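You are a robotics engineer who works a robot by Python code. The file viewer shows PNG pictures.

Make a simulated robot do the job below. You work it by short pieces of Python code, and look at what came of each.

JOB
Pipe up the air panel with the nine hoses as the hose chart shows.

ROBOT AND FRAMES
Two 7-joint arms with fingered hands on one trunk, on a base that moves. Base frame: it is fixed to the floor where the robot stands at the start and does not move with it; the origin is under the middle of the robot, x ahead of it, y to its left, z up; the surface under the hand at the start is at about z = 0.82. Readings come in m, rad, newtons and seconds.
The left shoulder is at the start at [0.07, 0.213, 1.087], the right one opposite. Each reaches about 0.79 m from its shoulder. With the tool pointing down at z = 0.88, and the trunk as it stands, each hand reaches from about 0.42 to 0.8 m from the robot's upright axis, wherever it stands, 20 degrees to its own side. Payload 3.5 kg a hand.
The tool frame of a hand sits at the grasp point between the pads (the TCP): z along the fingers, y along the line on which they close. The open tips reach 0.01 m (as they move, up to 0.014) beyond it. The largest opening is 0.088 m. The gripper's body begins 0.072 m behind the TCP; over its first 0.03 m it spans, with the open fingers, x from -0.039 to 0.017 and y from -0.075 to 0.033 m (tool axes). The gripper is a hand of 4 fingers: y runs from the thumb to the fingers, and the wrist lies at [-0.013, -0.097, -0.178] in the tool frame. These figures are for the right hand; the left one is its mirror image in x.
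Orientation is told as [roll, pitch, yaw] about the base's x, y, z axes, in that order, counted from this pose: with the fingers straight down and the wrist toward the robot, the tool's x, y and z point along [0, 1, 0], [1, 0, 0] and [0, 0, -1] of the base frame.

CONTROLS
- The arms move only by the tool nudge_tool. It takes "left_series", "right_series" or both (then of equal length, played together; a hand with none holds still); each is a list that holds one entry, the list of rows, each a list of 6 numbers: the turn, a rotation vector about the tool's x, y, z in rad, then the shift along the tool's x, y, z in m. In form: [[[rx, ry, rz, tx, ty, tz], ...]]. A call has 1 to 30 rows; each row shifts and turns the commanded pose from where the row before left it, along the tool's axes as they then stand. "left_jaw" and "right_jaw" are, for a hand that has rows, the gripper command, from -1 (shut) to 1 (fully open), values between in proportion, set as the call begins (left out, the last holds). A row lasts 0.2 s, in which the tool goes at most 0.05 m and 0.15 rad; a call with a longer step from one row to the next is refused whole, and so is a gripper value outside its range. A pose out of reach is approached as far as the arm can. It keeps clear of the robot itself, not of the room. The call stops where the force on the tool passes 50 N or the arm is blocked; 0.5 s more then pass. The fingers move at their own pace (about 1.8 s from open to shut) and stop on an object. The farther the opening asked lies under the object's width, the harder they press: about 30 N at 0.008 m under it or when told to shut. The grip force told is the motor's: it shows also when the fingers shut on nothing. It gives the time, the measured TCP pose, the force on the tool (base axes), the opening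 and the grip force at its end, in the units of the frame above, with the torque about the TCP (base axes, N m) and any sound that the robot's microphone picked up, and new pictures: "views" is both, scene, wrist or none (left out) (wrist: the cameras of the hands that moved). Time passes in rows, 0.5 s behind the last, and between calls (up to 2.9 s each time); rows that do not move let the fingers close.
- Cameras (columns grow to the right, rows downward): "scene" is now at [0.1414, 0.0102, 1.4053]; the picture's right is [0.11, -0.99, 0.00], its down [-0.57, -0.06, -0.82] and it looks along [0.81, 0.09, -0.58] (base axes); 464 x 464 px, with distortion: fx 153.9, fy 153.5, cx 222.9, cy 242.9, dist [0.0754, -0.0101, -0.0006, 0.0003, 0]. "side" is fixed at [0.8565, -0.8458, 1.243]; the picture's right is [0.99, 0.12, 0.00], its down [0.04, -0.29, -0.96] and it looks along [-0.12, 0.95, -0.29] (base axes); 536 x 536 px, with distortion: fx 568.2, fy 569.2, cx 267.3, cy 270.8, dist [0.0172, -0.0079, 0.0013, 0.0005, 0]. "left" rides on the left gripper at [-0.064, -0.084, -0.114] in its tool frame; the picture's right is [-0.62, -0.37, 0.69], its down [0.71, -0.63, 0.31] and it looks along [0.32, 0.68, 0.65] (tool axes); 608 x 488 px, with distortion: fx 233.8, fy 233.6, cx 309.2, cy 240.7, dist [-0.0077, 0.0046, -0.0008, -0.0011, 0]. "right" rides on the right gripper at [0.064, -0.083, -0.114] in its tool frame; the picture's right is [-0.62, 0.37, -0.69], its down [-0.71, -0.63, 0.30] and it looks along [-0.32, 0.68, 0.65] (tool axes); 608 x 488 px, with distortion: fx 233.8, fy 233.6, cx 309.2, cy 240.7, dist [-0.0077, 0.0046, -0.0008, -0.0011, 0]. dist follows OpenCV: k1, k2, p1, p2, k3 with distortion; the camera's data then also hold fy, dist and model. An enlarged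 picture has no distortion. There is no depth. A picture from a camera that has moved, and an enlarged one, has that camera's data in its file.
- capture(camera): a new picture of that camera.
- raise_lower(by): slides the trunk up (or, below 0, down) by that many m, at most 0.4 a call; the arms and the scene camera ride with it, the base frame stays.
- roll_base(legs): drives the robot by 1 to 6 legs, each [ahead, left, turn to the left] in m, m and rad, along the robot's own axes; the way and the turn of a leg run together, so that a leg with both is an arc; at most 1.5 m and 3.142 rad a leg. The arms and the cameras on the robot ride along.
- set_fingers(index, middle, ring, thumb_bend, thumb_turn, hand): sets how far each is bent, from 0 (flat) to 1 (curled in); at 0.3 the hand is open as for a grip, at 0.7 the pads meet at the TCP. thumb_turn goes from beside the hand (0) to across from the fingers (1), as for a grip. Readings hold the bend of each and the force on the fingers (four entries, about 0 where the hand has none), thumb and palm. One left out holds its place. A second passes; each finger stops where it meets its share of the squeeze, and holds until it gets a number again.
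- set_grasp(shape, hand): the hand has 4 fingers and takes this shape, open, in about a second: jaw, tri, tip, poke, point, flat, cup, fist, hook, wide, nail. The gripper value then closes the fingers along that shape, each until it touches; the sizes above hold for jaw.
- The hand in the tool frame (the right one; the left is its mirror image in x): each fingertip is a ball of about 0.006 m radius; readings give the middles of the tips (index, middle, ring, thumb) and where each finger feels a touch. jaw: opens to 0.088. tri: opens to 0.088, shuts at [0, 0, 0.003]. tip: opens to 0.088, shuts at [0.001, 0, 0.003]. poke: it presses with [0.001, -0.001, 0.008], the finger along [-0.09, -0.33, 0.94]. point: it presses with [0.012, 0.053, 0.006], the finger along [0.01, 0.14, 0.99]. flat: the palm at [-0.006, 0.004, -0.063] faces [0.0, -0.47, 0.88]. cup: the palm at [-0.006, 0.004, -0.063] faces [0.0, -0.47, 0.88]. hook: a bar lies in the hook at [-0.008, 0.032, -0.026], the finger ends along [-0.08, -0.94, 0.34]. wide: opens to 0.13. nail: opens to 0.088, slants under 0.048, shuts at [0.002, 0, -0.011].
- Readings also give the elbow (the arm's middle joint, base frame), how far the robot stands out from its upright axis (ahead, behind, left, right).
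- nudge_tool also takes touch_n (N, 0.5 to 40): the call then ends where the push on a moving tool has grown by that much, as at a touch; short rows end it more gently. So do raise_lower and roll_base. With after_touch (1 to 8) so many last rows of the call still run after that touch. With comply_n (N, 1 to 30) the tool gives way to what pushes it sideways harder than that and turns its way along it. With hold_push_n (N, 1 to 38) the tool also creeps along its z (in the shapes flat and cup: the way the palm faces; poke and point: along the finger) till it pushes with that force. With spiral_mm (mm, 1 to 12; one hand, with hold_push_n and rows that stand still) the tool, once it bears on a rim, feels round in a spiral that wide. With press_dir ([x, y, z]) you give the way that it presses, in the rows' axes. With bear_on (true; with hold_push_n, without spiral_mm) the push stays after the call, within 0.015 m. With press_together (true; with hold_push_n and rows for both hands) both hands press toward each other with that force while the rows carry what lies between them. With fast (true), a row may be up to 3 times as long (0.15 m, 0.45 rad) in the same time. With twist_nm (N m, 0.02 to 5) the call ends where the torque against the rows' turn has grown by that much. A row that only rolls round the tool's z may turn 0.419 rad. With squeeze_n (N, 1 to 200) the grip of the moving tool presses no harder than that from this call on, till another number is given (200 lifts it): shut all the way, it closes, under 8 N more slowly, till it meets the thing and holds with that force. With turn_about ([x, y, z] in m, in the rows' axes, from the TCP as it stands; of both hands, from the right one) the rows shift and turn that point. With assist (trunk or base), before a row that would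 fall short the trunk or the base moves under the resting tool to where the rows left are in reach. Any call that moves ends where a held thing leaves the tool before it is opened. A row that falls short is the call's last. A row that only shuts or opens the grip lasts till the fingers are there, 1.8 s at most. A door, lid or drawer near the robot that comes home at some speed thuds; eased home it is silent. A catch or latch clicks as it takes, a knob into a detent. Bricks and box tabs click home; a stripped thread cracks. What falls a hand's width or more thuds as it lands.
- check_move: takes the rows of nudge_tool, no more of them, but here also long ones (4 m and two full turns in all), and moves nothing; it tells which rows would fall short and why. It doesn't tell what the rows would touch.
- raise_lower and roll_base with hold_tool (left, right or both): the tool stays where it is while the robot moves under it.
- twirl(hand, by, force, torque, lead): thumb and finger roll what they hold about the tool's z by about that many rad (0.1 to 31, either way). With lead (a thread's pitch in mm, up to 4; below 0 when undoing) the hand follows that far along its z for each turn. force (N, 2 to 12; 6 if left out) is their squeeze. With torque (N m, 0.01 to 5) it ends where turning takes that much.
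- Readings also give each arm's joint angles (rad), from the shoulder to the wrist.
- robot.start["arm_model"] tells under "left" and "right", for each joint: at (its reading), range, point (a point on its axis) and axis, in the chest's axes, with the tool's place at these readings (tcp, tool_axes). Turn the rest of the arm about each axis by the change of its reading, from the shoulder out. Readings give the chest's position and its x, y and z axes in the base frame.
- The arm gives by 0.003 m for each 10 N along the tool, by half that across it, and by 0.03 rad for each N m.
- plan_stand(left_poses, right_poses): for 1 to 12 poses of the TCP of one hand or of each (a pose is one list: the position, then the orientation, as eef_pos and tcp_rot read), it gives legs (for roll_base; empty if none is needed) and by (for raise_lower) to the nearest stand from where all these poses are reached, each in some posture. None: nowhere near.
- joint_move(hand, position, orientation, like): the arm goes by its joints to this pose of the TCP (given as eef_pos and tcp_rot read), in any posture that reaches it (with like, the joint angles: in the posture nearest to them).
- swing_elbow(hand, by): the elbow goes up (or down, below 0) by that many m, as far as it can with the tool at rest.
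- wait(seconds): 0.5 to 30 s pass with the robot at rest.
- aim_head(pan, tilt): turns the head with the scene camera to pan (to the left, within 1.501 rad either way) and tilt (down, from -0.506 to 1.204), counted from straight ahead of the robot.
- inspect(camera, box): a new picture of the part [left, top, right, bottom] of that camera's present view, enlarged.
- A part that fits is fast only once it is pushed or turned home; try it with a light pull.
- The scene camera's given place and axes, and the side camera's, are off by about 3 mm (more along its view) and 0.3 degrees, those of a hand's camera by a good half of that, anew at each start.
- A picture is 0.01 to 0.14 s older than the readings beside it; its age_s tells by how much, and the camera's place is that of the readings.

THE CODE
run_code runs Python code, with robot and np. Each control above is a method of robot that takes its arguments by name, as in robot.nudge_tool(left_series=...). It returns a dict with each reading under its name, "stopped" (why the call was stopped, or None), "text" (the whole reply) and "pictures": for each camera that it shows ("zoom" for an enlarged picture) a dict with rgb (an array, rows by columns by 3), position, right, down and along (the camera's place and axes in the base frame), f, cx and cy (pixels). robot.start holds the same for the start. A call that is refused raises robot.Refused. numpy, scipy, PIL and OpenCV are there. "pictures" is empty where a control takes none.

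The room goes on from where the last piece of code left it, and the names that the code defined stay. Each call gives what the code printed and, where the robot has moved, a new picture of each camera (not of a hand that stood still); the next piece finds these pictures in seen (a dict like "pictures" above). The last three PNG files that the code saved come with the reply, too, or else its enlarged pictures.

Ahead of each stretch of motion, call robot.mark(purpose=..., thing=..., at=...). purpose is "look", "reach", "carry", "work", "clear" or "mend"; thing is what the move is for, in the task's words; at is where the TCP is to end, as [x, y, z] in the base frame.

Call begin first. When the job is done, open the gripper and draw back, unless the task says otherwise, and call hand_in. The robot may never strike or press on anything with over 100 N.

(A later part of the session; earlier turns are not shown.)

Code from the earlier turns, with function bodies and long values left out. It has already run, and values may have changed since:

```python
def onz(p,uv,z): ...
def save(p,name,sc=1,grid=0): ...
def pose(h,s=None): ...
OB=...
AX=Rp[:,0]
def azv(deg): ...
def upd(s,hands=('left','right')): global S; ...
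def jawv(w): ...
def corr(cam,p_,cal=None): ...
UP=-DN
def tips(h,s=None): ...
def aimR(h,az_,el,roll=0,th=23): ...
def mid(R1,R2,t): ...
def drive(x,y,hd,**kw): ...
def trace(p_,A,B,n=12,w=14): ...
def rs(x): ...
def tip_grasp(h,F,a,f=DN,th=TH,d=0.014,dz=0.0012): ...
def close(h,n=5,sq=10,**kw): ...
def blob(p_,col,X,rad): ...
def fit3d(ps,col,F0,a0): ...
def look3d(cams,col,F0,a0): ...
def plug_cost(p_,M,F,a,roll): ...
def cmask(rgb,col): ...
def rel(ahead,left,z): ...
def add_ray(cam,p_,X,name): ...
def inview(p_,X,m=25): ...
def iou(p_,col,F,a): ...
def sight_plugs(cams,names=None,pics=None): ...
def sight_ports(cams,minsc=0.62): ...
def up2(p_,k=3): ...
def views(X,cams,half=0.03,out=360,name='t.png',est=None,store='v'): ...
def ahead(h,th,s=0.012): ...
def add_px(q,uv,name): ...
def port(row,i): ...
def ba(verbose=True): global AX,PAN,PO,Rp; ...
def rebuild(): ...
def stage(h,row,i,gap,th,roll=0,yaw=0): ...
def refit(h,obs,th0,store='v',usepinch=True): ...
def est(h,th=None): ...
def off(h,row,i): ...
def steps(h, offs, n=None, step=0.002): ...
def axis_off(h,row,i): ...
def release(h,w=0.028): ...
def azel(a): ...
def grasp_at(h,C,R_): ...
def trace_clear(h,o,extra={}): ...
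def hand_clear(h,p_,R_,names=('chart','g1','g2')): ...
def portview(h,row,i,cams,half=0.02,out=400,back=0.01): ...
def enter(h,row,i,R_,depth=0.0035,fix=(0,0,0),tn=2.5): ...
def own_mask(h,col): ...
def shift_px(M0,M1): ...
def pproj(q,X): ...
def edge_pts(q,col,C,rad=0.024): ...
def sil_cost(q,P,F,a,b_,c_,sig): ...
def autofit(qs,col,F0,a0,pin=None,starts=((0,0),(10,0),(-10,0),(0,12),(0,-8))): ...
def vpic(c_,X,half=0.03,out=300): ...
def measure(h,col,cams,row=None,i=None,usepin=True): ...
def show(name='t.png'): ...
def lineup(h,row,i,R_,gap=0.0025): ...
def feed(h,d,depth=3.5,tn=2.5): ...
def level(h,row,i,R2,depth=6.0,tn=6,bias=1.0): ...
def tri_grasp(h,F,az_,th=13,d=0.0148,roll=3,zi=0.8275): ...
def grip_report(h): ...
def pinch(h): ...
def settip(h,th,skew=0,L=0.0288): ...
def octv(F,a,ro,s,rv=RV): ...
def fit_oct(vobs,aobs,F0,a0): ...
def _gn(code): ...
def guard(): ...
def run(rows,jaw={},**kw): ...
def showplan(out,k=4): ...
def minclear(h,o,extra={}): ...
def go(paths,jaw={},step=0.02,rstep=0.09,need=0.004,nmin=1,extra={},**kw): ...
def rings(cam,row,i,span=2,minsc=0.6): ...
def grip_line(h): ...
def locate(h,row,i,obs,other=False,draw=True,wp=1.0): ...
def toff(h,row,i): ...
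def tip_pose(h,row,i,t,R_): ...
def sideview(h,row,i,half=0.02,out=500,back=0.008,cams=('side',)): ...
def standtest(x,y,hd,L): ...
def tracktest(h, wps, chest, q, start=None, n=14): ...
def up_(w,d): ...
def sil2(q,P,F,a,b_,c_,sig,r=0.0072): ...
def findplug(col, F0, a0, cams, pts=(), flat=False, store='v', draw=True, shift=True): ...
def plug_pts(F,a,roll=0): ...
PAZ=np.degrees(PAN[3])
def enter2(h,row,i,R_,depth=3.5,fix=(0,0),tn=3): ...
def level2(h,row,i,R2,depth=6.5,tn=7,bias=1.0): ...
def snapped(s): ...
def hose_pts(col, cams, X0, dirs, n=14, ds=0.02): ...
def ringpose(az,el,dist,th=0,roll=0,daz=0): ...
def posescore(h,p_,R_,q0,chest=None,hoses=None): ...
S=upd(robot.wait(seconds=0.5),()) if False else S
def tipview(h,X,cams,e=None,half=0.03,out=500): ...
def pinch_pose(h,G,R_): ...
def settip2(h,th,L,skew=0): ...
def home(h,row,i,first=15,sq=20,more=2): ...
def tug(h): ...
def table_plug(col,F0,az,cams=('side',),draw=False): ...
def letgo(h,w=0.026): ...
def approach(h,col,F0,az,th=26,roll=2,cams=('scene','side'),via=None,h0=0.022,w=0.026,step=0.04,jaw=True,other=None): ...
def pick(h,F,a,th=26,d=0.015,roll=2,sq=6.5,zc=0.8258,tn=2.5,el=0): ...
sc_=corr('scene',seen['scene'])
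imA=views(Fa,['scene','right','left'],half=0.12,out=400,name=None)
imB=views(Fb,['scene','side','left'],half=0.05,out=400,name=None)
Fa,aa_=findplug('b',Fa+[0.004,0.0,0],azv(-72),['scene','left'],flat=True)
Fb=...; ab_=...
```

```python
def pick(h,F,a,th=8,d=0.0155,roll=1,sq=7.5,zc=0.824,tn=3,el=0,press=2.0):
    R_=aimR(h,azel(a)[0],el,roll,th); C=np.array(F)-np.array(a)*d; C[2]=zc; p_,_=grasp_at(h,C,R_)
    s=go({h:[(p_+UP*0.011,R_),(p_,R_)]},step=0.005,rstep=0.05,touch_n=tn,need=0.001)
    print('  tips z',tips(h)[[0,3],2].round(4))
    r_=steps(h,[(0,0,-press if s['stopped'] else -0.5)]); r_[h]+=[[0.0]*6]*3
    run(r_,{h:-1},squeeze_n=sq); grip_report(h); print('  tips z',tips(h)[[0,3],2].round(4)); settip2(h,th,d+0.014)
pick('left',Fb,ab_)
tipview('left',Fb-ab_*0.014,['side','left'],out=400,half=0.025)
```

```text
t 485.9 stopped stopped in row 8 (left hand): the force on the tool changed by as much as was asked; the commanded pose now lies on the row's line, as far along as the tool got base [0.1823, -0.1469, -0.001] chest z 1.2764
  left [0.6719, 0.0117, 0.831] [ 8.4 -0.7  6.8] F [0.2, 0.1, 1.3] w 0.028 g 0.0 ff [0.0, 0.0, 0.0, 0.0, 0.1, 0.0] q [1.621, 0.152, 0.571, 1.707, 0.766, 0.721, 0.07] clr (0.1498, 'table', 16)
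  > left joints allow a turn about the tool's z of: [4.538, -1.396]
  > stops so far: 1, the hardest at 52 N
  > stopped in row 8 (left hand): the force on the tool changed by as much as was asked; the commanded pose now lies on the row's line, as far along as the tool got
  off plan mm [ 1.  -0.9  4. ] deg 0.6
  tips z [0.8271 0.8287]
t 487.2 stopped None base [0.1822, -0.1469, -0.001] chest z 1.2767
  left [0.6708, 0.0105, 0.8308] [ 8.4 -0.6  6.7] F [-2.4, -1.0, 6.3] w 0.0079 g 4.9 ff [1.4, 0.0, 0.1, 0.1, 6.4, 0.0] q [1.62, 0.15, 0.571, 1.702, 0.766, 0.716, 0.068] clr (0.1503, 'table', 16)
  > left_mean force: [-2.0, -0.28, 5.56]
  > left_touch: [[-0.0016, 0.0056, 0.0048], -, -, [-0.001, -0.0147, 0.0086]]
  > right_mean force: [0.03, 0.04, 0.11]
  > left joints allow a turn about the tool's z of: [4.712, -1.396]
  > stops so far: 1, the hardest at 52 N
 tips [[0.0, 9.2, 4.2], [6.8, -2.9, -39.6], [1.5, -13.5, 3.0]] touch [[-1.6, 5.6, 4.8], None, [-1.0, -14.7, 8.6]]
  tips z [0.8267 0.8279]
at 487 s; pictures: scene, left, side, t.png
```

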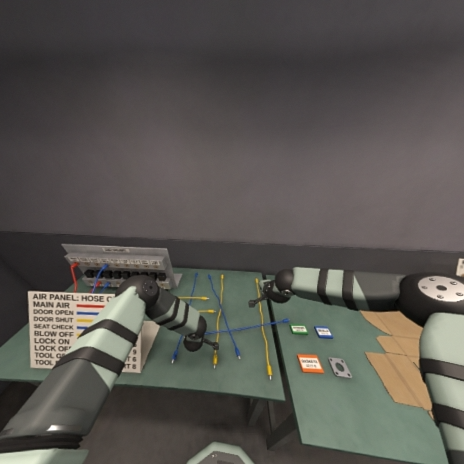

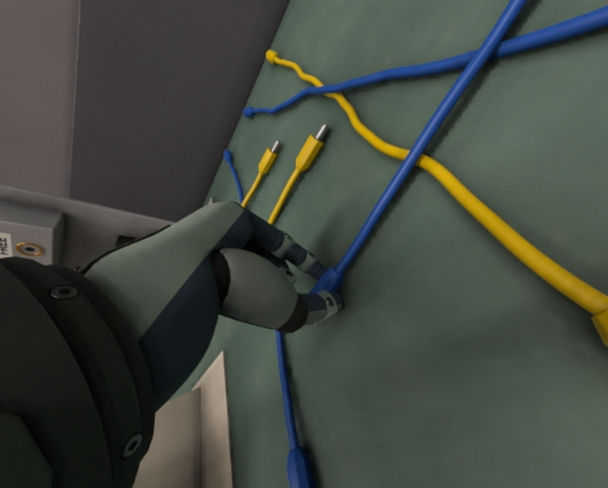

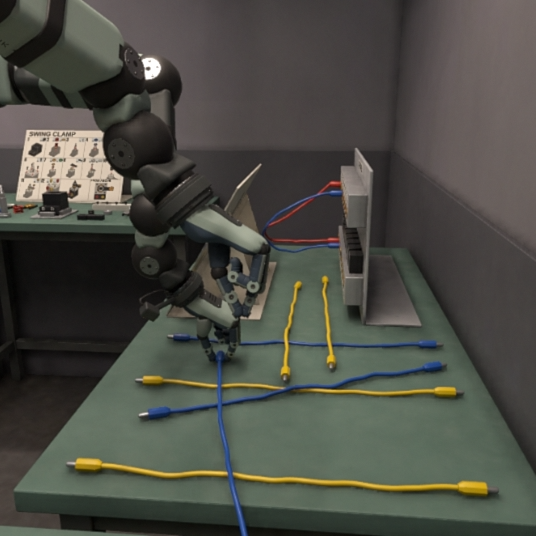

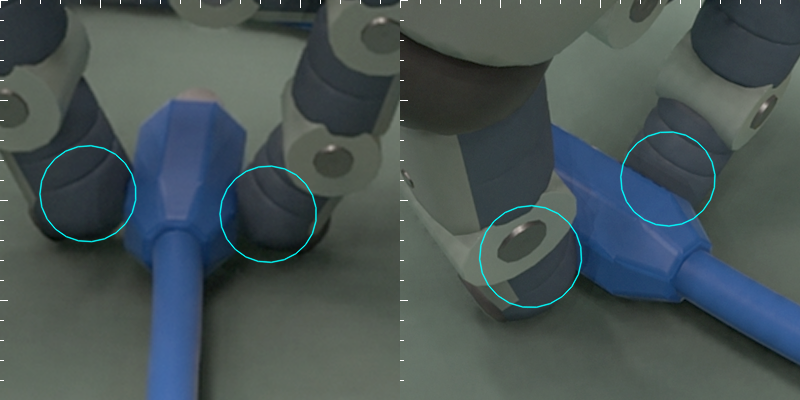

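```python
r_=steps('left',[(0,0,1.3)]); r_['left']+=[[0.0]*6]*2
run(r_,{'left':-1},squeeze_n=7.5); grip_report('left'); print(tips('left')[[0,3],2].round(4))
tipview('left',Fb-ab_*0.014,['side','left'],out=400,half=0.025)
```

```text
t 488.3 stopped None base [0.1823, -0.1469, -0.001] chest z 1.2762
  left [0.6713, 0.0117, 0.8305] [ 8.4 -0.7  6.8] F [-0.1, 0.0, 2.8] w 0.0108 g 4.1 ff [3.4, 0.0, 0.0, 0.0, 6.0, 0.1] q [1.62, 0.152, 0.571, 1.705, 0.768, 0.721, 0.07] clr (0.1495, 'table', 16)
  > left_mean force: [-0.74, -0.31, 2.31]
  > left_touch: [[-0.0012, 0.0052, 0.0032], -, -, [-0.0007, -0.0112, 0.0062]]
  > right_mean force: [-0.25, -0.27, 0.09]
  > left joints allow a turn about the tool's z of: [4.538, -1.396]
  > stops so far: 1, the hardest at 52 N
 tips [[-0.9, 10.5, 2.2], [6.7, -2.7, -48.1], [1.0, -13.1, 2.5]] touch [[-1.2, 5.2, 3.2], None, [-0.7, -11.2, 6.2]]
[0.8283 0.828 ]
at 488 s; pictures: scene, left, side, t.png
```

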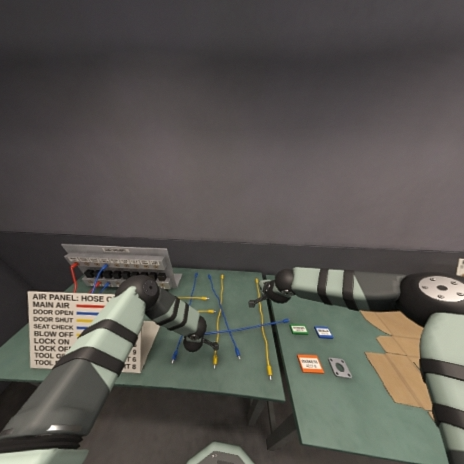

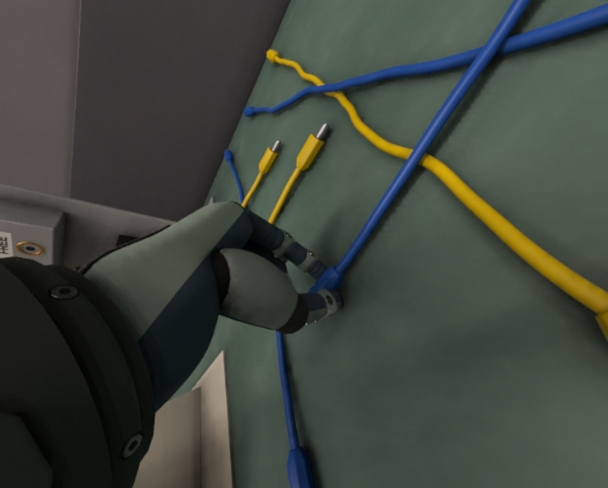

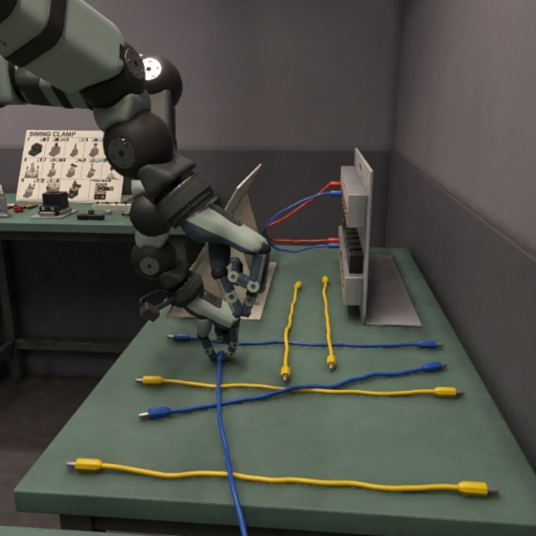

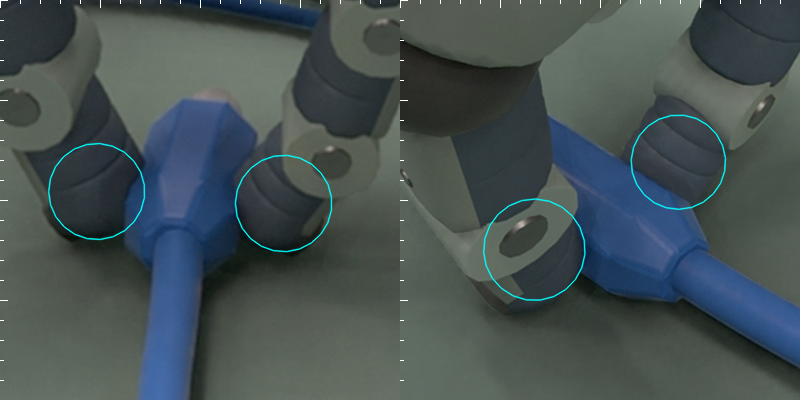

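```python
r_=steps('left',[(0,0,2)],step=0.0007); r_['left']+=[[0.0]*6]*2+steps('left',[(0,0,10)],step=0.003)['left']
robot.mark(purpose='carry',thing='blue hose: draw the far plug back onto the table',at=[0.765,0.19,0.99])
run(r_); grip_report('left')
tipview('left',pinch('left'),['side','left'],out=400,half=0.025)
```

```text
t 491.2 stopped None base [0.1823, -0.1469, -0.001] chest z 1.2762
  left [0.6702, 0.0116, 0.8454] [ 8.4 -0.7  6.8] F [-0.1, -0.3, -0.1] w 0.0087 g 3.1 ff [3.4, 0.1, 0.0, 0.0, 3.5, 0.1] q [1.662, 0.164, 0.579, 1.752, 0.794, 0.716, 0.089] clr (0.1637, 'table', 16)
  > left_touch: [[-0.0007, 0.0049, 0.0034], -, -, [0.0002, -0.0078, 0.0026]]
  > left joints allow a turn about the tool's z of: [4.538, -1.571]
  > stops so far: 1, the hardest at 52 N
 tips [[-0.9, 10.5, 2.2], [7.9, -2.6, -46.4], [0.4, -12.5, 2.5]] touch [[-0.7, 4.9, 3.4], None, [0.2, -7.8, 2.6]]
at 491 s; pictures: scene, left, side, t.png
```

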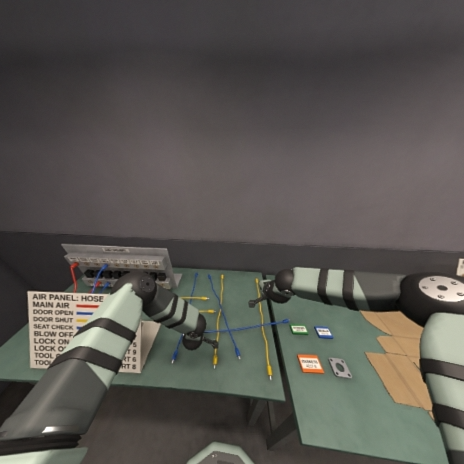

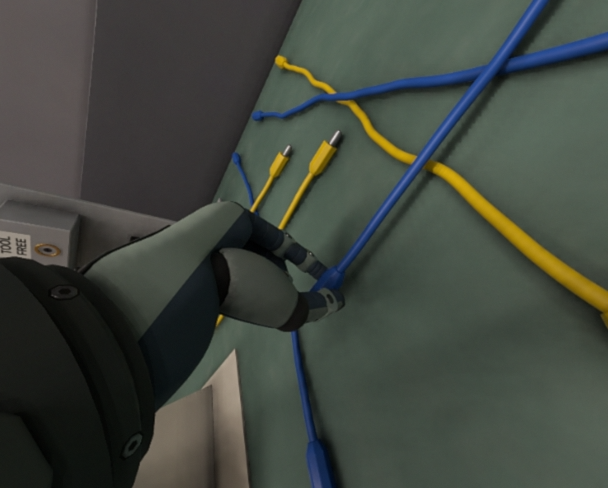

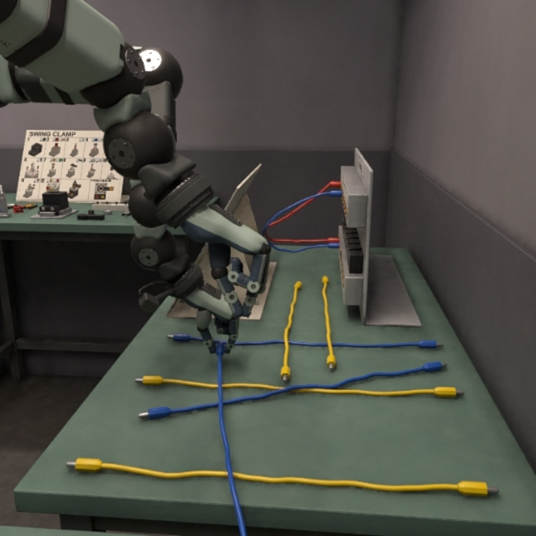

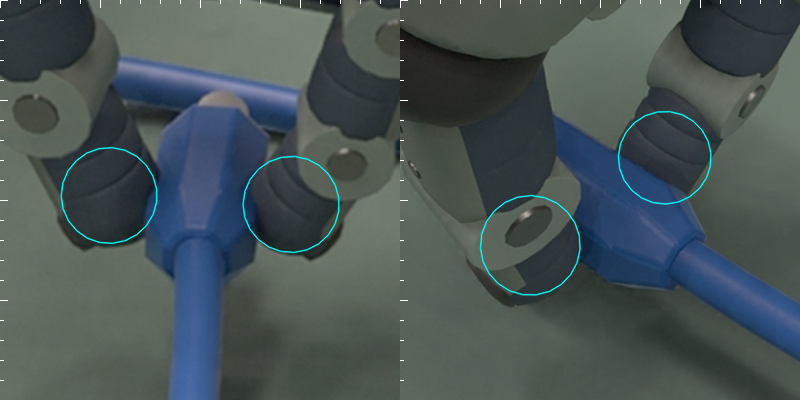

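```python
close('left',n=3,sq=8); grip_report('left')
```

```text
t 491.9 stopped None base [0.1823, -0.1469, -0.001] chest z 1.2762
  left [0.6702, 0.0118, 0.8453] [ 8.4 -0.7  6.8] F [-0.7, 0.1, -0.5] w 0.01 g 2.9 ff [3.2, 0.0, 0.1, 0.0, 3.3, 0.1] q [1.662, 0.164, 0.579, 1.752, 0.794, 0.716, 0.089] clr (0.1637, 'table', 16)
  > left_mean force: [-0.29, -0.14, -0.22]
  > left_touch: [[-0.0002, 0.0056, 0.0032], -, -, [0.0006, -0.0091, 0.003]]
  > right_mean force: [-0.04, -0.19, -0.2]
  > left joints allow a turn about the tool's z of: [4.538, -1.571]
  > stops so far: 1, the hardest at 52 N
 tips [[-0.9, 10.5, 2.2], [7.9, -2.6, -46.4], [1.0, -13.7, 2.0]] touch [[-0.2, 5.6, 3.2], None, [0.6, -9.1, 3.0]]
at 492 s; pictures: scene, side
```

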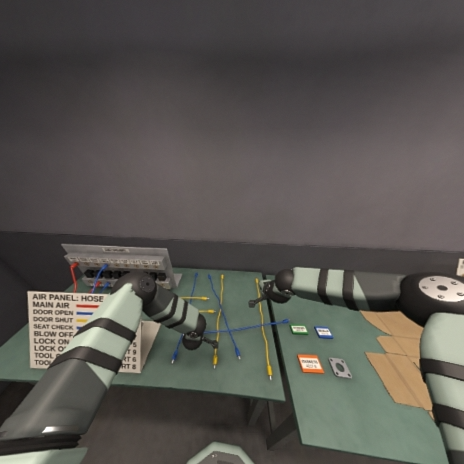

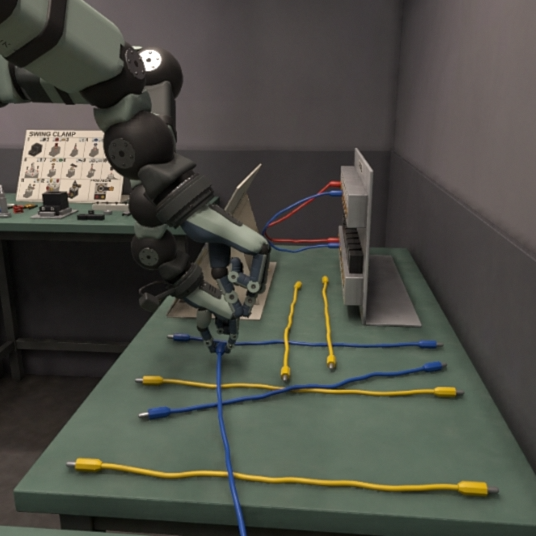

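```python
upd(robot.nudge_tool(left_series=[[[0]*6]*3],left_jaw=jawv(0.004),squeeze_n=7.5),('left',)); grip_report('left')
```

```text
t 492.6 stopped None base [0.1823, -0.1469, -0.001] chest z 1.2762
  left [0.6702, 0.0118, 0.8452] [ 8.4 -0.7  6.8] F [-0.5, -0.4, -0.5] w 0.0101 g 3.3 ff [3.2, 0.0, 0.0, 0.0, 3.3, 0.0] q [1.662, 0.164, 0.579, 1.752, 0.794, 0.716, 0.089] clr (0.1637, 'table', 16)
  > left_mean force: [0.03, 0.03, -0.07]
  > left_touch: [[-0.0004, 0.006, 0.003], -, -, [0.0014, -0.0084, 0.0032]]
  > right_mean force: [0.02, -0.11, -0.19]
  > left joints allow a turn about the tool's z of: [4.538, -1.571]
  > stops so far: 1, the hardest at 52 N
 tips [[-0.9, 10.5, 2.2], [7.9, -2.6, -46.4], [1.0, -13.7, 2.0]] touch [[-0.4, 6.0, 3.0], None, [1.4, -8.4, 3.2]]
at 493 s; pictures: scene, side
```

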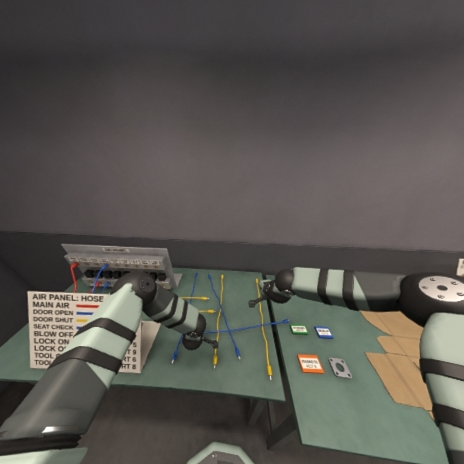

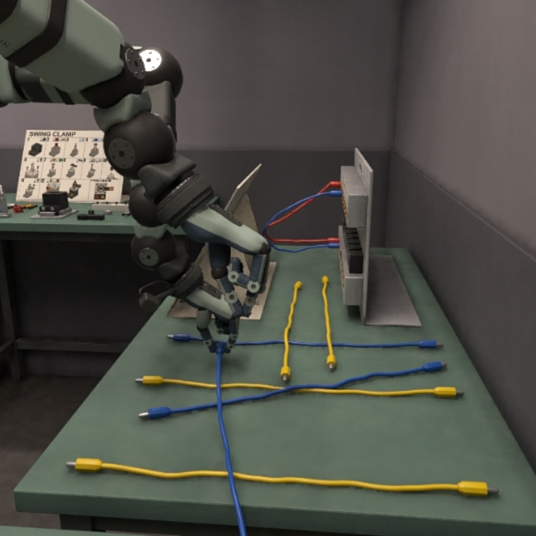

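```python
robot.mark(purpose='mend',thing='blue hose, near plug: grip anew',at=[0.671,0.012,0.831])
run(steps('left',[(0,0,-9),(0,0,-6.5)],step=0.003),touch_n=1.8); print(tips('left')[[0,3],2].round(4))
release('left',0.020); print(tips('left')[[0,3],2].round(4))
close('left',n=4,sq=7.5); grip_report('left'); print(tips('left')[[0,3],2].round(4))
tipview('left',pinch('left'),['side','left'],out=400,half=0.025)
```

```text
t 494.6 stopped stopped in row 6 (left hand): the force on the tool changed by as much as was asked; the commanded pose now lies on the row's line, as far along as the tool got base [0.1823, -0.1469, -0.001] chest z 1.2762
  left [0.6714, 0.0114, 0.8296] [ 8.4 -0.7  6.8] F [0.3, 0.2, 0.1] w 0.009 g 4.4 ff [3.9, 0.0, 0.1, 0.0, 4.4, 0.1] q [1.623, 0.15, 0.567, 1.709, 0.766, 0.721, 0.073] clr (0.1497, 'table', 16)
  > left_touch: [[-0.0008, 0.0047, 0.0034], -, -, [0.0001, -0.0089, 0.0043]]
  > left joints allow a turn about the tool's z of: [4.538, -1.396]
  > stops so far: 1, the hardest at 52 N
  > stopped in row 6 (left hand): the force on the tool changed by as much as was asked; the commanded pose now lies on the row's line, as far along as the tool got
[0.8266 0.8265]
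t 496.0 stopped None base [0.1823, -0.1469, -0.001] chest z 1.2762
  left [0.6714, 0.0114, 0.8296] [ 8.4 -0.7  6.8] F [0.0, 0.6, 0.2] w 0.0199 g 0.0 ff [0.1, 0.0, 0.0, 0.0, 0.5, 0.1] q [1.623, 0.15, 0.567, 1.709, 0.766, 0.721, 0.073] clr (0.1498, 'table', 16)
  > left_mean force: [0.32, 0.07, 0.22]
  > left_touch: [-, -, -, [-0.003, -0.0235, 0.0108]]
  > right_mean force: [-0.07, 0.02, 0.23]
  > left joints allow a turn about the tool's z of: [4.538, -1.396]
  > stops so far: 1, the hardest at 52 N
[0.8265 0.8266]
t 497.9 stopped None base [0.1823, -0.1469, -0.001] chest z 1.2762
  left [0.6714, 0.0118, 0.8295] [ 8.4 -0.7  6.8] F [0.2, -1.2, 1.2] w 0.0062 g 7.4 ff [8.4, 0.1, 0.0, 0.0, 8.1, 0.0] q [1.623, 0.152, 0.565, 1.709, 0.764, 0.723, 0.073] clr (0.1495, 'table', 16)
  > left_mean force: [-0.21, -0.39, 0.72]
  > left_touch: [[-0.001, 0.0048, 0.004], -, -, [-0.0006, -0.0084, 0.0033]]
  > right_mean force: [-0.11, -0.11, -0.1]
  > left joints allow a turn about the tool's z of: [4.538, -1.396]
  > stops so far: 1, the hardest at 52 N
 tips [[-1.6, 9.0, 3.7], [8.0, -2.9, -47.2], [0.6, -13.3, 3.2]] touch [[-1.0, 4.8, 4.0], None, [-0.6, -8.4, 3.3]]
[0.8257 0.8262]
at 498 s; pictures: scene, left, side, t.png
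```

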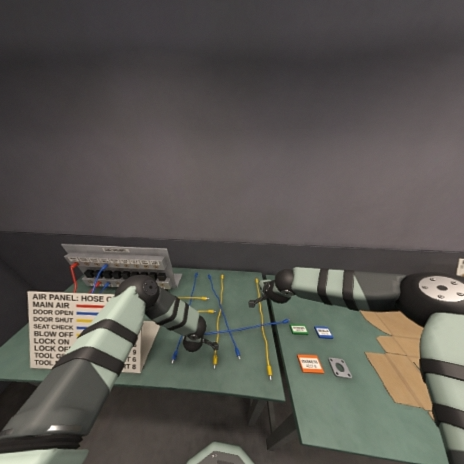

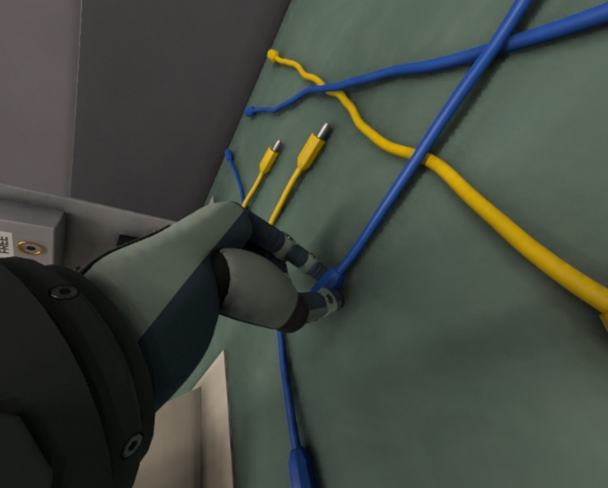

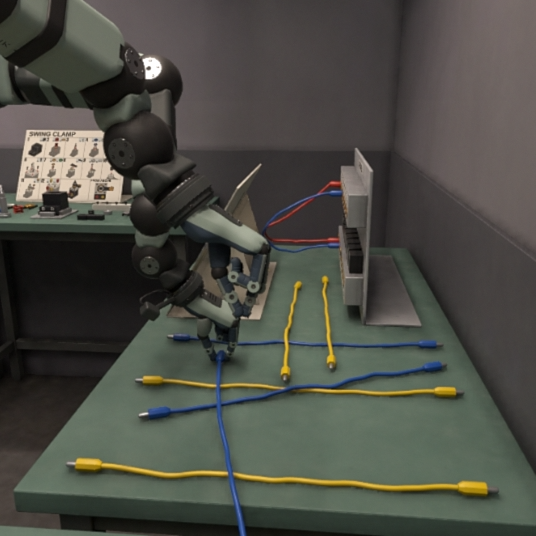

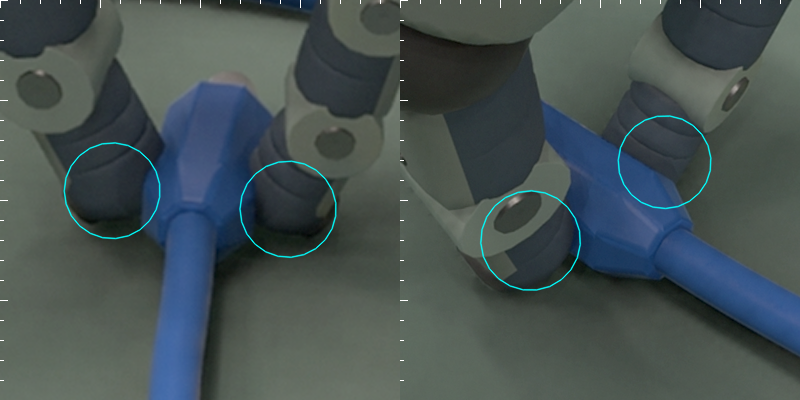

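```python
pl_,Rl_=pose('left'); wL=(np.array([0.765,0.185,0.99]),aimR('left',85,22,0,8))
robot.mark(purpose='carry',thing='blue hose: draw the far plug back onto the table',at=wL[0].tolist())
go({'left':[(pl_+[0,0.004,0.025],Rl_),(np.array([0.725,0.09,0.93]),mid(Rl_,wL[1],0.6)),wL]},step=0.018,rstep=0.08); grip_report('left')
```

```text
t 502.1 stopped None base [0.1823, -0.1469, -0.001] chest z 1.275
  left [0.7633, 0.1865, 0.9908] [29.9 -0.3 -5. ] F [0.6, -0.6, -0.1] w 0.0055 g 7.6 ff [8.4, 0.2, 0.1, 0.1, 8.4, 0.0] q [2.101, 0.38, 0.309, 1.716, 0.602, 0.445, -0.616] clr (0.0696, 'chart', 16)
  > left_touch: [[-0.0011, 0.0053, 0.0038], -, -, [-0.0008, -0.0095, 0.0036]]
  > left joints allow a turn about the tool's z of: [2.269, -1.571]
  > stops so far: 1, the hardest at 52 N
  off plan mm [-1.7  1.5  0.8] deg 0.4
 tips [[-0.8, 8.0, 4.0], [7.6, -1.7, -48.6], [-0.8, -13.3, 3.1]] touch [[-1.1, 5.3, 3.8], None, [-0.8, -9.5, 3.6]]
at 502 s; pictures: scene, left, side
```

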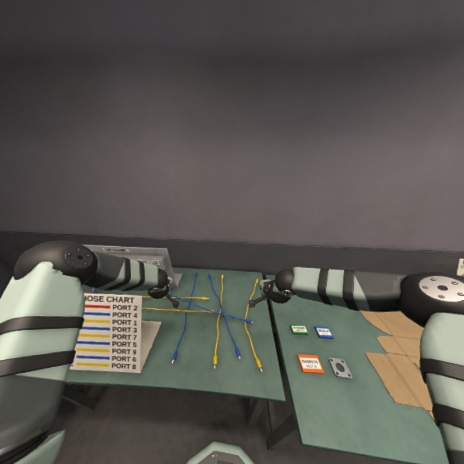

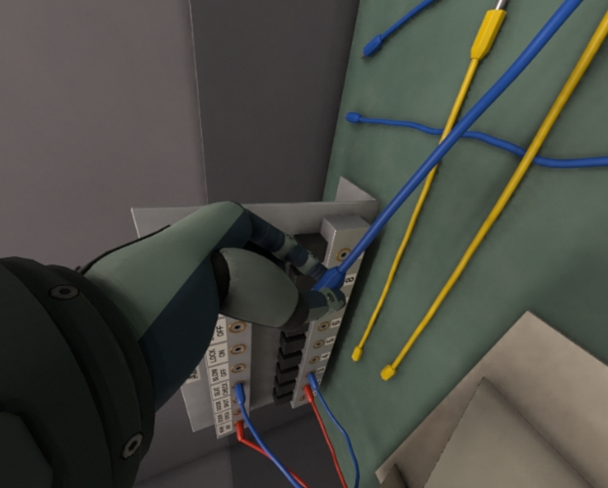

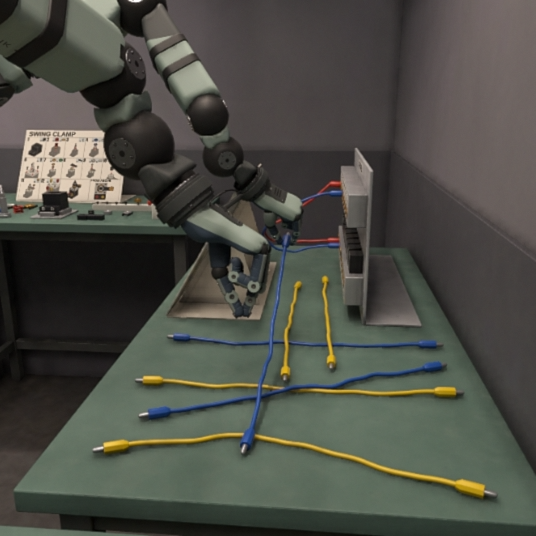

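```python
F0_=onz(corr('side',seen['side']),(246,445),0.827); print(F0_)
robot.mark(purpose='reach',thing='blue hose, far plug',at=(F0_+[0,0.015,0.003]).tolist())
Fa,aa_=approach('right','b',F0_,-92,th=8,cams=('right','scene','side'),step=0.035)
```

```text
[ 0.7535 -0.2309  0.827 ]
 plug F [ 0.7517 -0.236   0.827 ] az,el (-98.1, -0.0) cam shifts [-1.4 -0.8 -0.1 -1.1] cost -162
t 504.9 stopped None base [0.1823, -0.1469, -0.001] chest z 1.2797
  right [0.754, -0.2215, 0.8547] [-8.  -2.2 -8.1] F [-0.1, 1.4, -0.4] w 0.0279 g 0.0 ff [0.1, 0.0, 0.0, 0.1, 0.0, 0.1] q [1.508, -0.01, 0.836, 1.229, 0.901, 0.531, -0.138] clr (0.1717, 'table', 16)
  > left_touch: [[-0.001, 0.0048, 0.0048], -, -, [-0.0009, -0.0092, 0.0027]]
  > right joints allow a turn about the tool's z of: [0.524, -1.92]
  > stops so far: 1, the hardest at 52 N
  off plan mm [ 0.2 -0.6  1.7] deg 0.2
 plug F [ 0.7521 -0.2351  0.8272] az,el (-96.1, -9.3) cam shifts [ 0.7 -0.5] cost -143
at 505 s; pictures: scene, right, side, t.png
```

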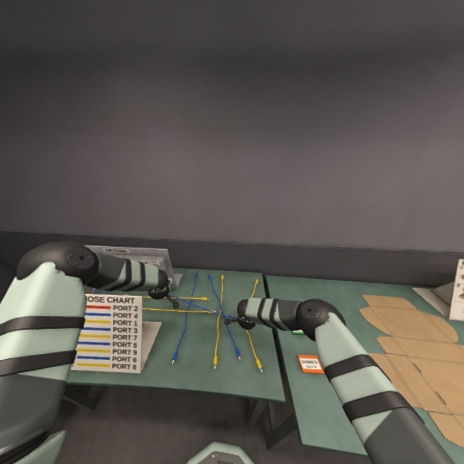

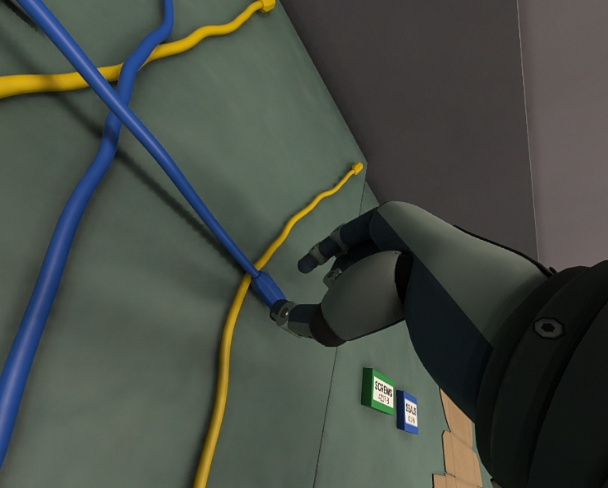

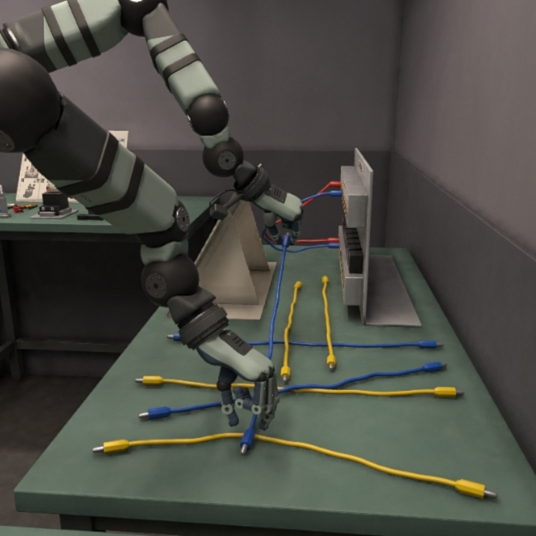

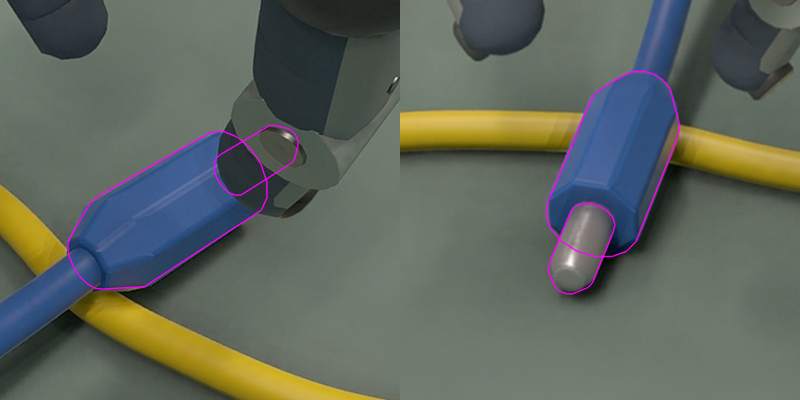

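```python
def pick(h,F,a,th=8,d=0.0155,roll=1,sq=7.5,zc=0.824,tn=2.2,el=0,press=0.0):
    R_=aimR(h,azel(a)[0],el,roll,th); C=np.array(F)-np.array(a)*d; C[2]=zc; p_,_=grasp_at(h,C,R_)
    s=go({h:[(p_+UP*0.011,R_),(p_,R_)]},step=0.0045,rstep=0.05,touch_n=tn,need=0.001)
    print('  tips z',tips(h)[[0,3],2].round(4))
    r_=steps(h,[(0,0,-press)]); r_[h]+=[[0.0]*6]*3
    run(r_,{h:-1},squeeze_n=sq); grip_report(h); print('  tips z',tips(h)[[0,3],2].round(4)); settip2(h,th,d+0.014)
pick('right',Fa,aa_,d=0.015,press=-0.4)
tipview('right',pinch('right'),['side','right'],out=400,half=0.025)
```

```text
t 507.4 stopped stopped in row 9 (right hand): the force on the tool changed by as much as was asked; the commanded pose now lies on the row's line, as far along as the tool got base [0.1823, -0.1469, -0.001] chest z 1.2797
  right [0.7545, -0.2184, 0.8313] [-8.  -0.9 -6.2] F [0.1, 0.2, 0.3] w 0.0258 g 0.1 ff [0.0, 0.1, 0.0, 0.0, 0.2, 0.0] q [1.459, -0.031, 0.796, 1.157, 0.822, 0.501, -0.202] clr (0.1506, 'table', 16)
  > left_touch: [[-0.0007, 0.0055, 0.0048], -, -, [-0.001, -0.0087, 0.0032]]
  > right joints allow a turn about the tool's z of: [0.524, -1.745]
  > stops so far: 1, the hardest at 52 N
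  > stopped in row 9 (right hand): the force on the tool changed by as much as was asked; the commanded pose now lies on the row's line, as far along as the tool got
  off plan mm [0.8 1.5 4.3] deg 0.1
  tips z [0.8289 0.8275]
t 510.3 stopped None base [0.1823, -0.1469, -0.001] chest z 1.2797
  right [0.7549, -0.2185, 0.8315] [-8.  -1.  -6.2] F [0.5, 0.2, 1.1] w 0.0097 g 7.8 ff [7.3, 0.1, 0.0, 0.1, 7.2, 0.0] q [1.459, -0.031, 0.794, 1.155, 0.819, 0.499, -0.204] clr (0.1507, 'table', 16)
  > left_mean force: [0.05, -0.16, -0.19]
  > left_touch: [[-0.0008, 0.0052, 0.0035], -, -, [-0.0016, -0.0096, 0.0031]]
  > right_mean force: [0.11, 0.14, 0.31]
  > right_touch: [[0.0016, 0.0065, 0.0028], -, -, [0.001, -0.0064, 0.0026]]
  > right joints allow a turn about the tool's z of: [0.524, -1.745]
  > stops so far: 1, the hardest at 52 N
 tips [[0.9, 9.3, 2.7], [-6.1, -2.5, -49.5], [-0.4, -10.3, 3.5]] touch [[1.6, 6.5, 2.8], None, [1.0, -6.4, 2.6]]
  tips z [0.8289 0.8279]
at 510 s; pictures: scene, right, side, t.png
```

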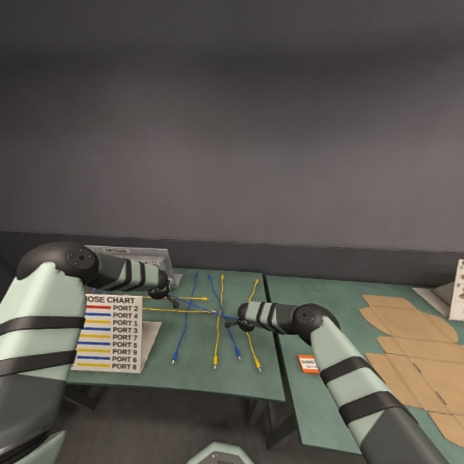

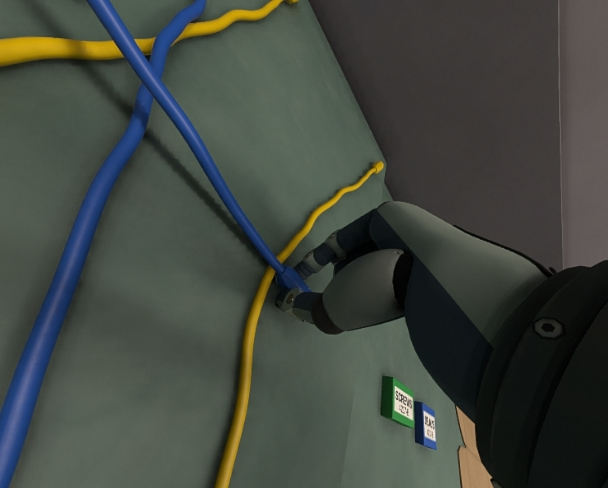

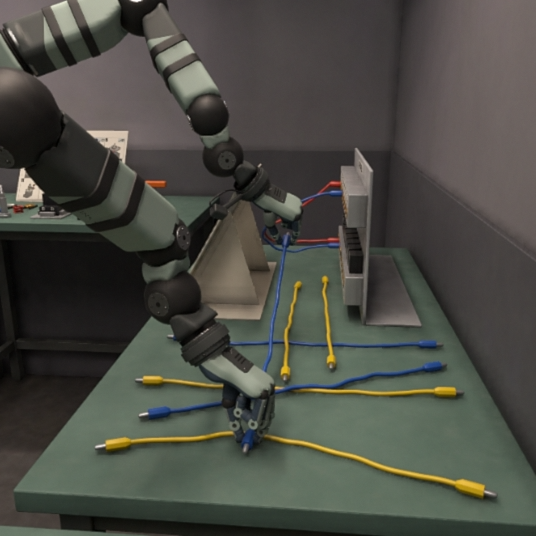

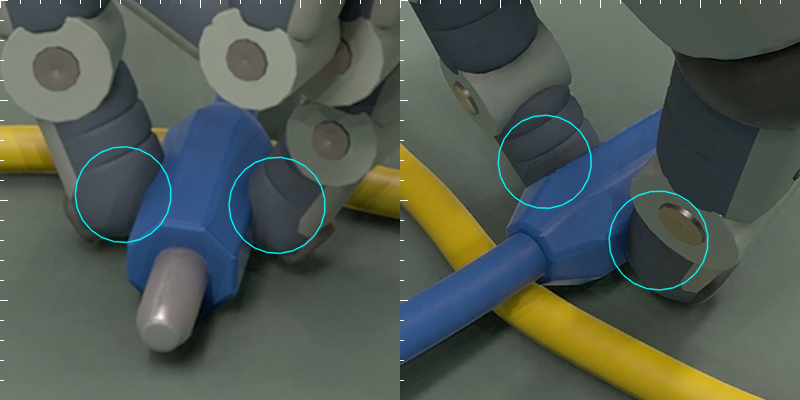

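```python
import inspect as _insp, time
ps_={c:robot.capture(camera=c)['pictures'][c] for c in ('scene','side')}
from PIL import Image
Image.fromarray(ps_['scene']['rgb']).resize((928,928),Image.LANCZOS).save('a.png')
Image.fromarray(ps_['side']['rgb']).resize((1072,1072),Image.LANCZOS).save('b.png')
```

```text
at 510 s; pictures: a.png, b.png
```

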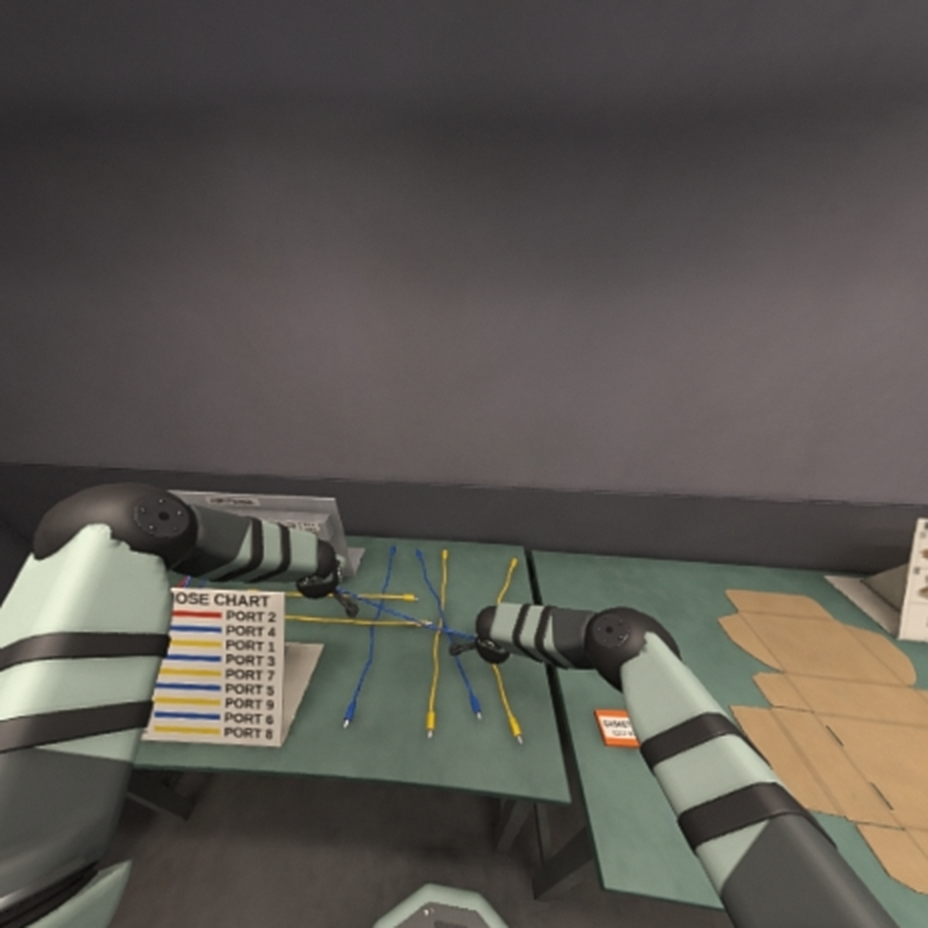

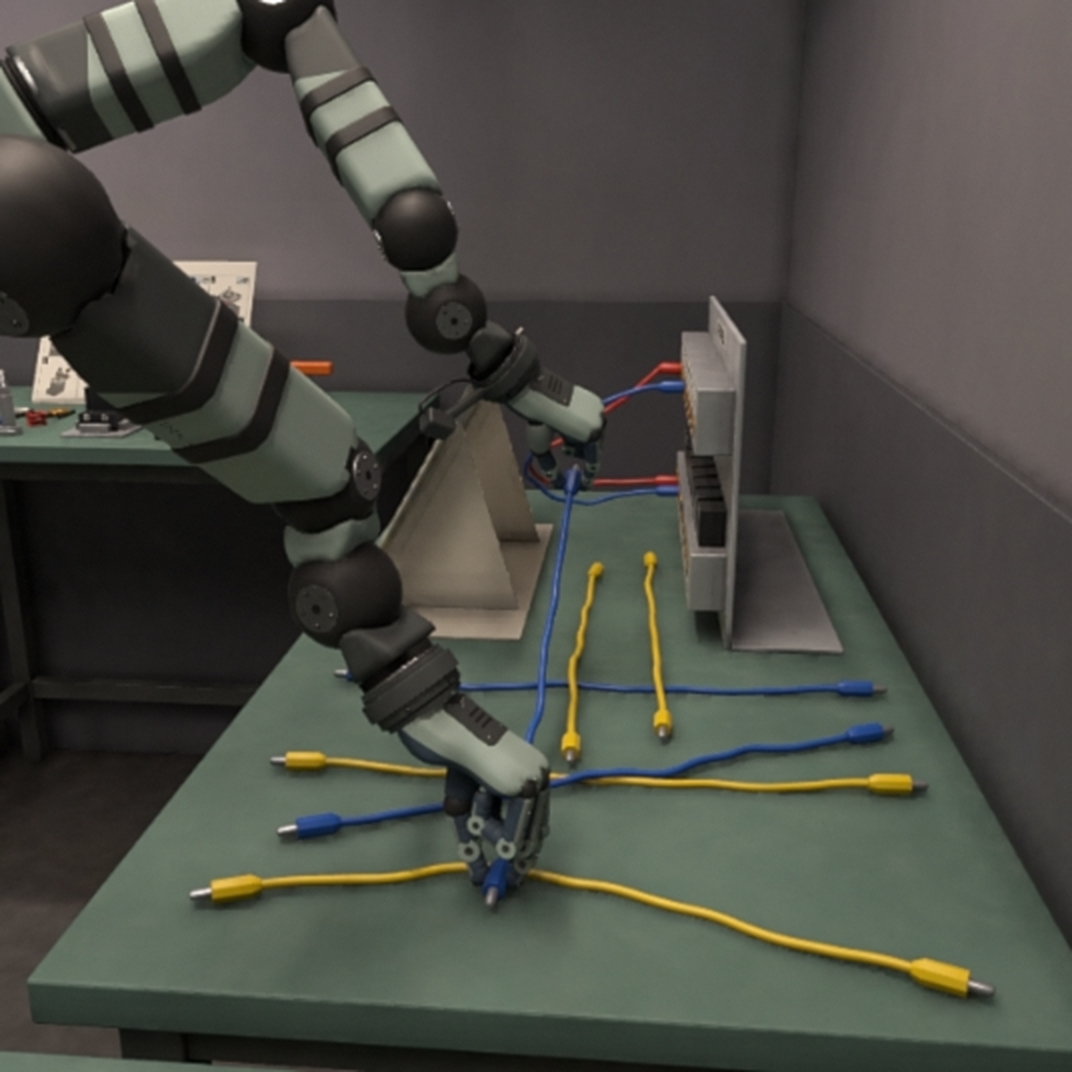

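```python
print(OB.keys()); 
for k,v in OB.items(): print(k, v if not hasattr(v,'shape') else v.round(3))
print(PAZ, AX, [port('U',i).round(4).tolist() for i in (1,2,9)], [port('L',i).round(4).tolist() for i in (1,4,9)])
print(S['text'][:2500])
```

```text
dict_keys(['low', 'up', 'sol', 'plate', 'foot', 'chart', 'g1', 'g2', 'table', 'wall'])
low (array([0.8843, 0.4626, 0.8835]), array([[ 0.9995, -0.0303,  0.    ],
       [ 0.0303,  0.9995,  0.    ],
       [ 0.    ,  0.    ,  1.    ]]), array([0.017 , 0.24  , 0.0285]))
up (array([0.8843, 0.4626, 1.0435]), array([[ 0.9995, -0.0303,  0.    ],
       [ 0.0303,  0.9995,  0.    ],
       [ 0.    ,  0.    ,  1.    ]]), array([0.017 , 0.24  , 0.0315]))
sol (array([0.8878, 0.4628, 0.9315]), array([[ 0.9995, -0.0303,  0.    ],
       [ 0.0303,  0.9995,  0.    ],
       [ 0.    ,  0.    ,  1.    ]]), array([0.0135, 0.22  , 0.0215]))
plate (array([0.9053, 0.4633, 0.971 ]), array([[ 0.9995, -0.0303,  0.    ],
       [ 0.0303,  0.9995,  0.    ],
       [ 0.    ,  0.    ,  1.    ]]), array([0.004, 0.261, 0.151]))
foot (array([0.9662, 0.4662, 0.823 ]), array([[ 0.9996, -0.029 ,  0.    ],
       [ 0.029 ,  0.9996,  0.    ],
       [ 0.    ,  0.    ,  1.    ]]), array([0.055, 0.261, 0.003]))
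chart (array([0.589 , 0.417 , 0.9535]), array([[ 0.4901, -0.029 , -0.8712],
       [ 0.0142,  0.9996, -0.0253],
       [ 0.8716,  0.    ,  0.4903]]), array([0.1509, 0.216 , 0.003 ]))
g1 (array([0.6594, 0.29  , 0.9233]), array([[-0.2686,  0.    , -0.9633],
       [ 0.    ,  1.    ,  0.    ],
       [ 0.9633,  0.    , -0.2686]]), array([0.108, 0.002, 0.01 ]))
g2 (array([0.6514, 0.549 , 0.9233]), array([[-0.2686,  0.    , -0.9633],
       [ 0.    ,  1.    ,  0.    ],
       [ 0.9633,  0.    , -0.2686]]), array([0.108, 0.002, 0.01 ]))
table (array([0.79, 0.24, 0.79]), array([[ 0.9996, -0.029 ,  0.    ],
       [ 0.029 ,  0.9996,  0.    ],
       [ 0.    ,  0.    ,  1.    ]]), array([0.305, 0.585, 0.03 ]))
wall (array([1.224, 0.   , 1.   ]), array([[ 0.9997, -0.0255,  0.    ],
       [ 0.0255,  0.9997,  0.    ],
       [ 0.    ,  0.    ,  1.    ]]), array([0.1, 2. , 1. ]))
1.7529771356133623 [0.9995 0.0306 0.    ] [[0.8612, 0.662, 1.0313], [0.8628, 0.612, 1.0313], [0.8735, 0.2622, 1.0313]] [[0.8612, 0.662, 0.8916], [0.8658, 0.5121, 0.8916], [0.8735, 0.2622, 0.8916]]
time: 510.3
left_eef_pos: [0.7644, 0.1881, 0.9895]
left_tcp_rot: [0.522, -0.006, -0.088]
left_contact_force: [-0.2, 0.6, -0.4]
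left_mean force: [0.05, -0.16, -0.19]
left_wrist_torque: [0.03, 0.01, 0.04]
left_width: 0.0055
left_grip_force: 7.3
left_shape: tip
left_bend: [0.67, 1.0, 1.0, 0.67, 1.0]
left_finger forces: [8.5, 0.0, 0.0, 0.0, 8.3, 0.0]
left_fingertips: [[-0.0008, 0.008, 0.004], [0.0076, -0.0017, -0.0486], [0.0204, -0.0036, -0.0557], [-0.0008, -0.0133, 0.0031]]
left_touch: [[-0.0008, 0.0052, 0.0035], -, -, [-0.0016, -0.0096, 0.0031]]
left_joint angles: [2.091, 0.379, 0.309, 1.71, 0.599, 0.45, -0.614]
left_elbow: [0.5084, 0.1658, 1.3916]
right_eef_pos: [0.7549, -0.2185, 0.8315]
right_tcp_rot: [-0.139, -0.018, -0.108]
right_contact_force: [0.5, 0.2, 1.1]
right_mean force: [0.11, 0.14, 0.31]
right_wrist_torque: [0.0, 0.0, -0.02]
right_width: 0.0097
right_grip_force: 7.8
right_shape: tip
right_bend: [0.66, 1.0, 1.0, 0.66, 1.0]
right_finger forces: [7.3, 0.1, 0.0, 0.1, 7.2, 0.0]
right_fingertips: [[0.0009, 0.0093, 0.0027], [-0.0061, -0.0025, -0.0495], [-0.0213, -0.0035, -0.0549], [-0.0004, -0.0103, 0.0035]]
right_touch: [[0.0016, 0.0065, 0.0028], -, -, [0.001, -0.0064, 0.0026]]
right_joint angles: [1.459, -0.031, 0.794, 1.155, 0.819, 0.499, -0.204]
right_elbow: [0.5424, -0.3353, 1.2242]
right joints allow a turn about the tool's z of: [0.524, -1.745]
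trunk travel left (down, up): [-0.843, -0.003]
robot x, y, heading: [0.1823, -0.1469, -0.001]
stands out: [0.612, 0.265, 0.384, 0.275]
chest position: [0.188, -0.1471, 1.2797]
chest axes: [[1.0, -0.001, -0.0038], [0.001, 1.0, -0.001], [0.0038, 0.001, 1.0]]
head pan, tilt: [0.106, 0.613]
stops so far: 1, the hardest at 52 N
at 510 s; pictures: none, as the robot has not moved
```

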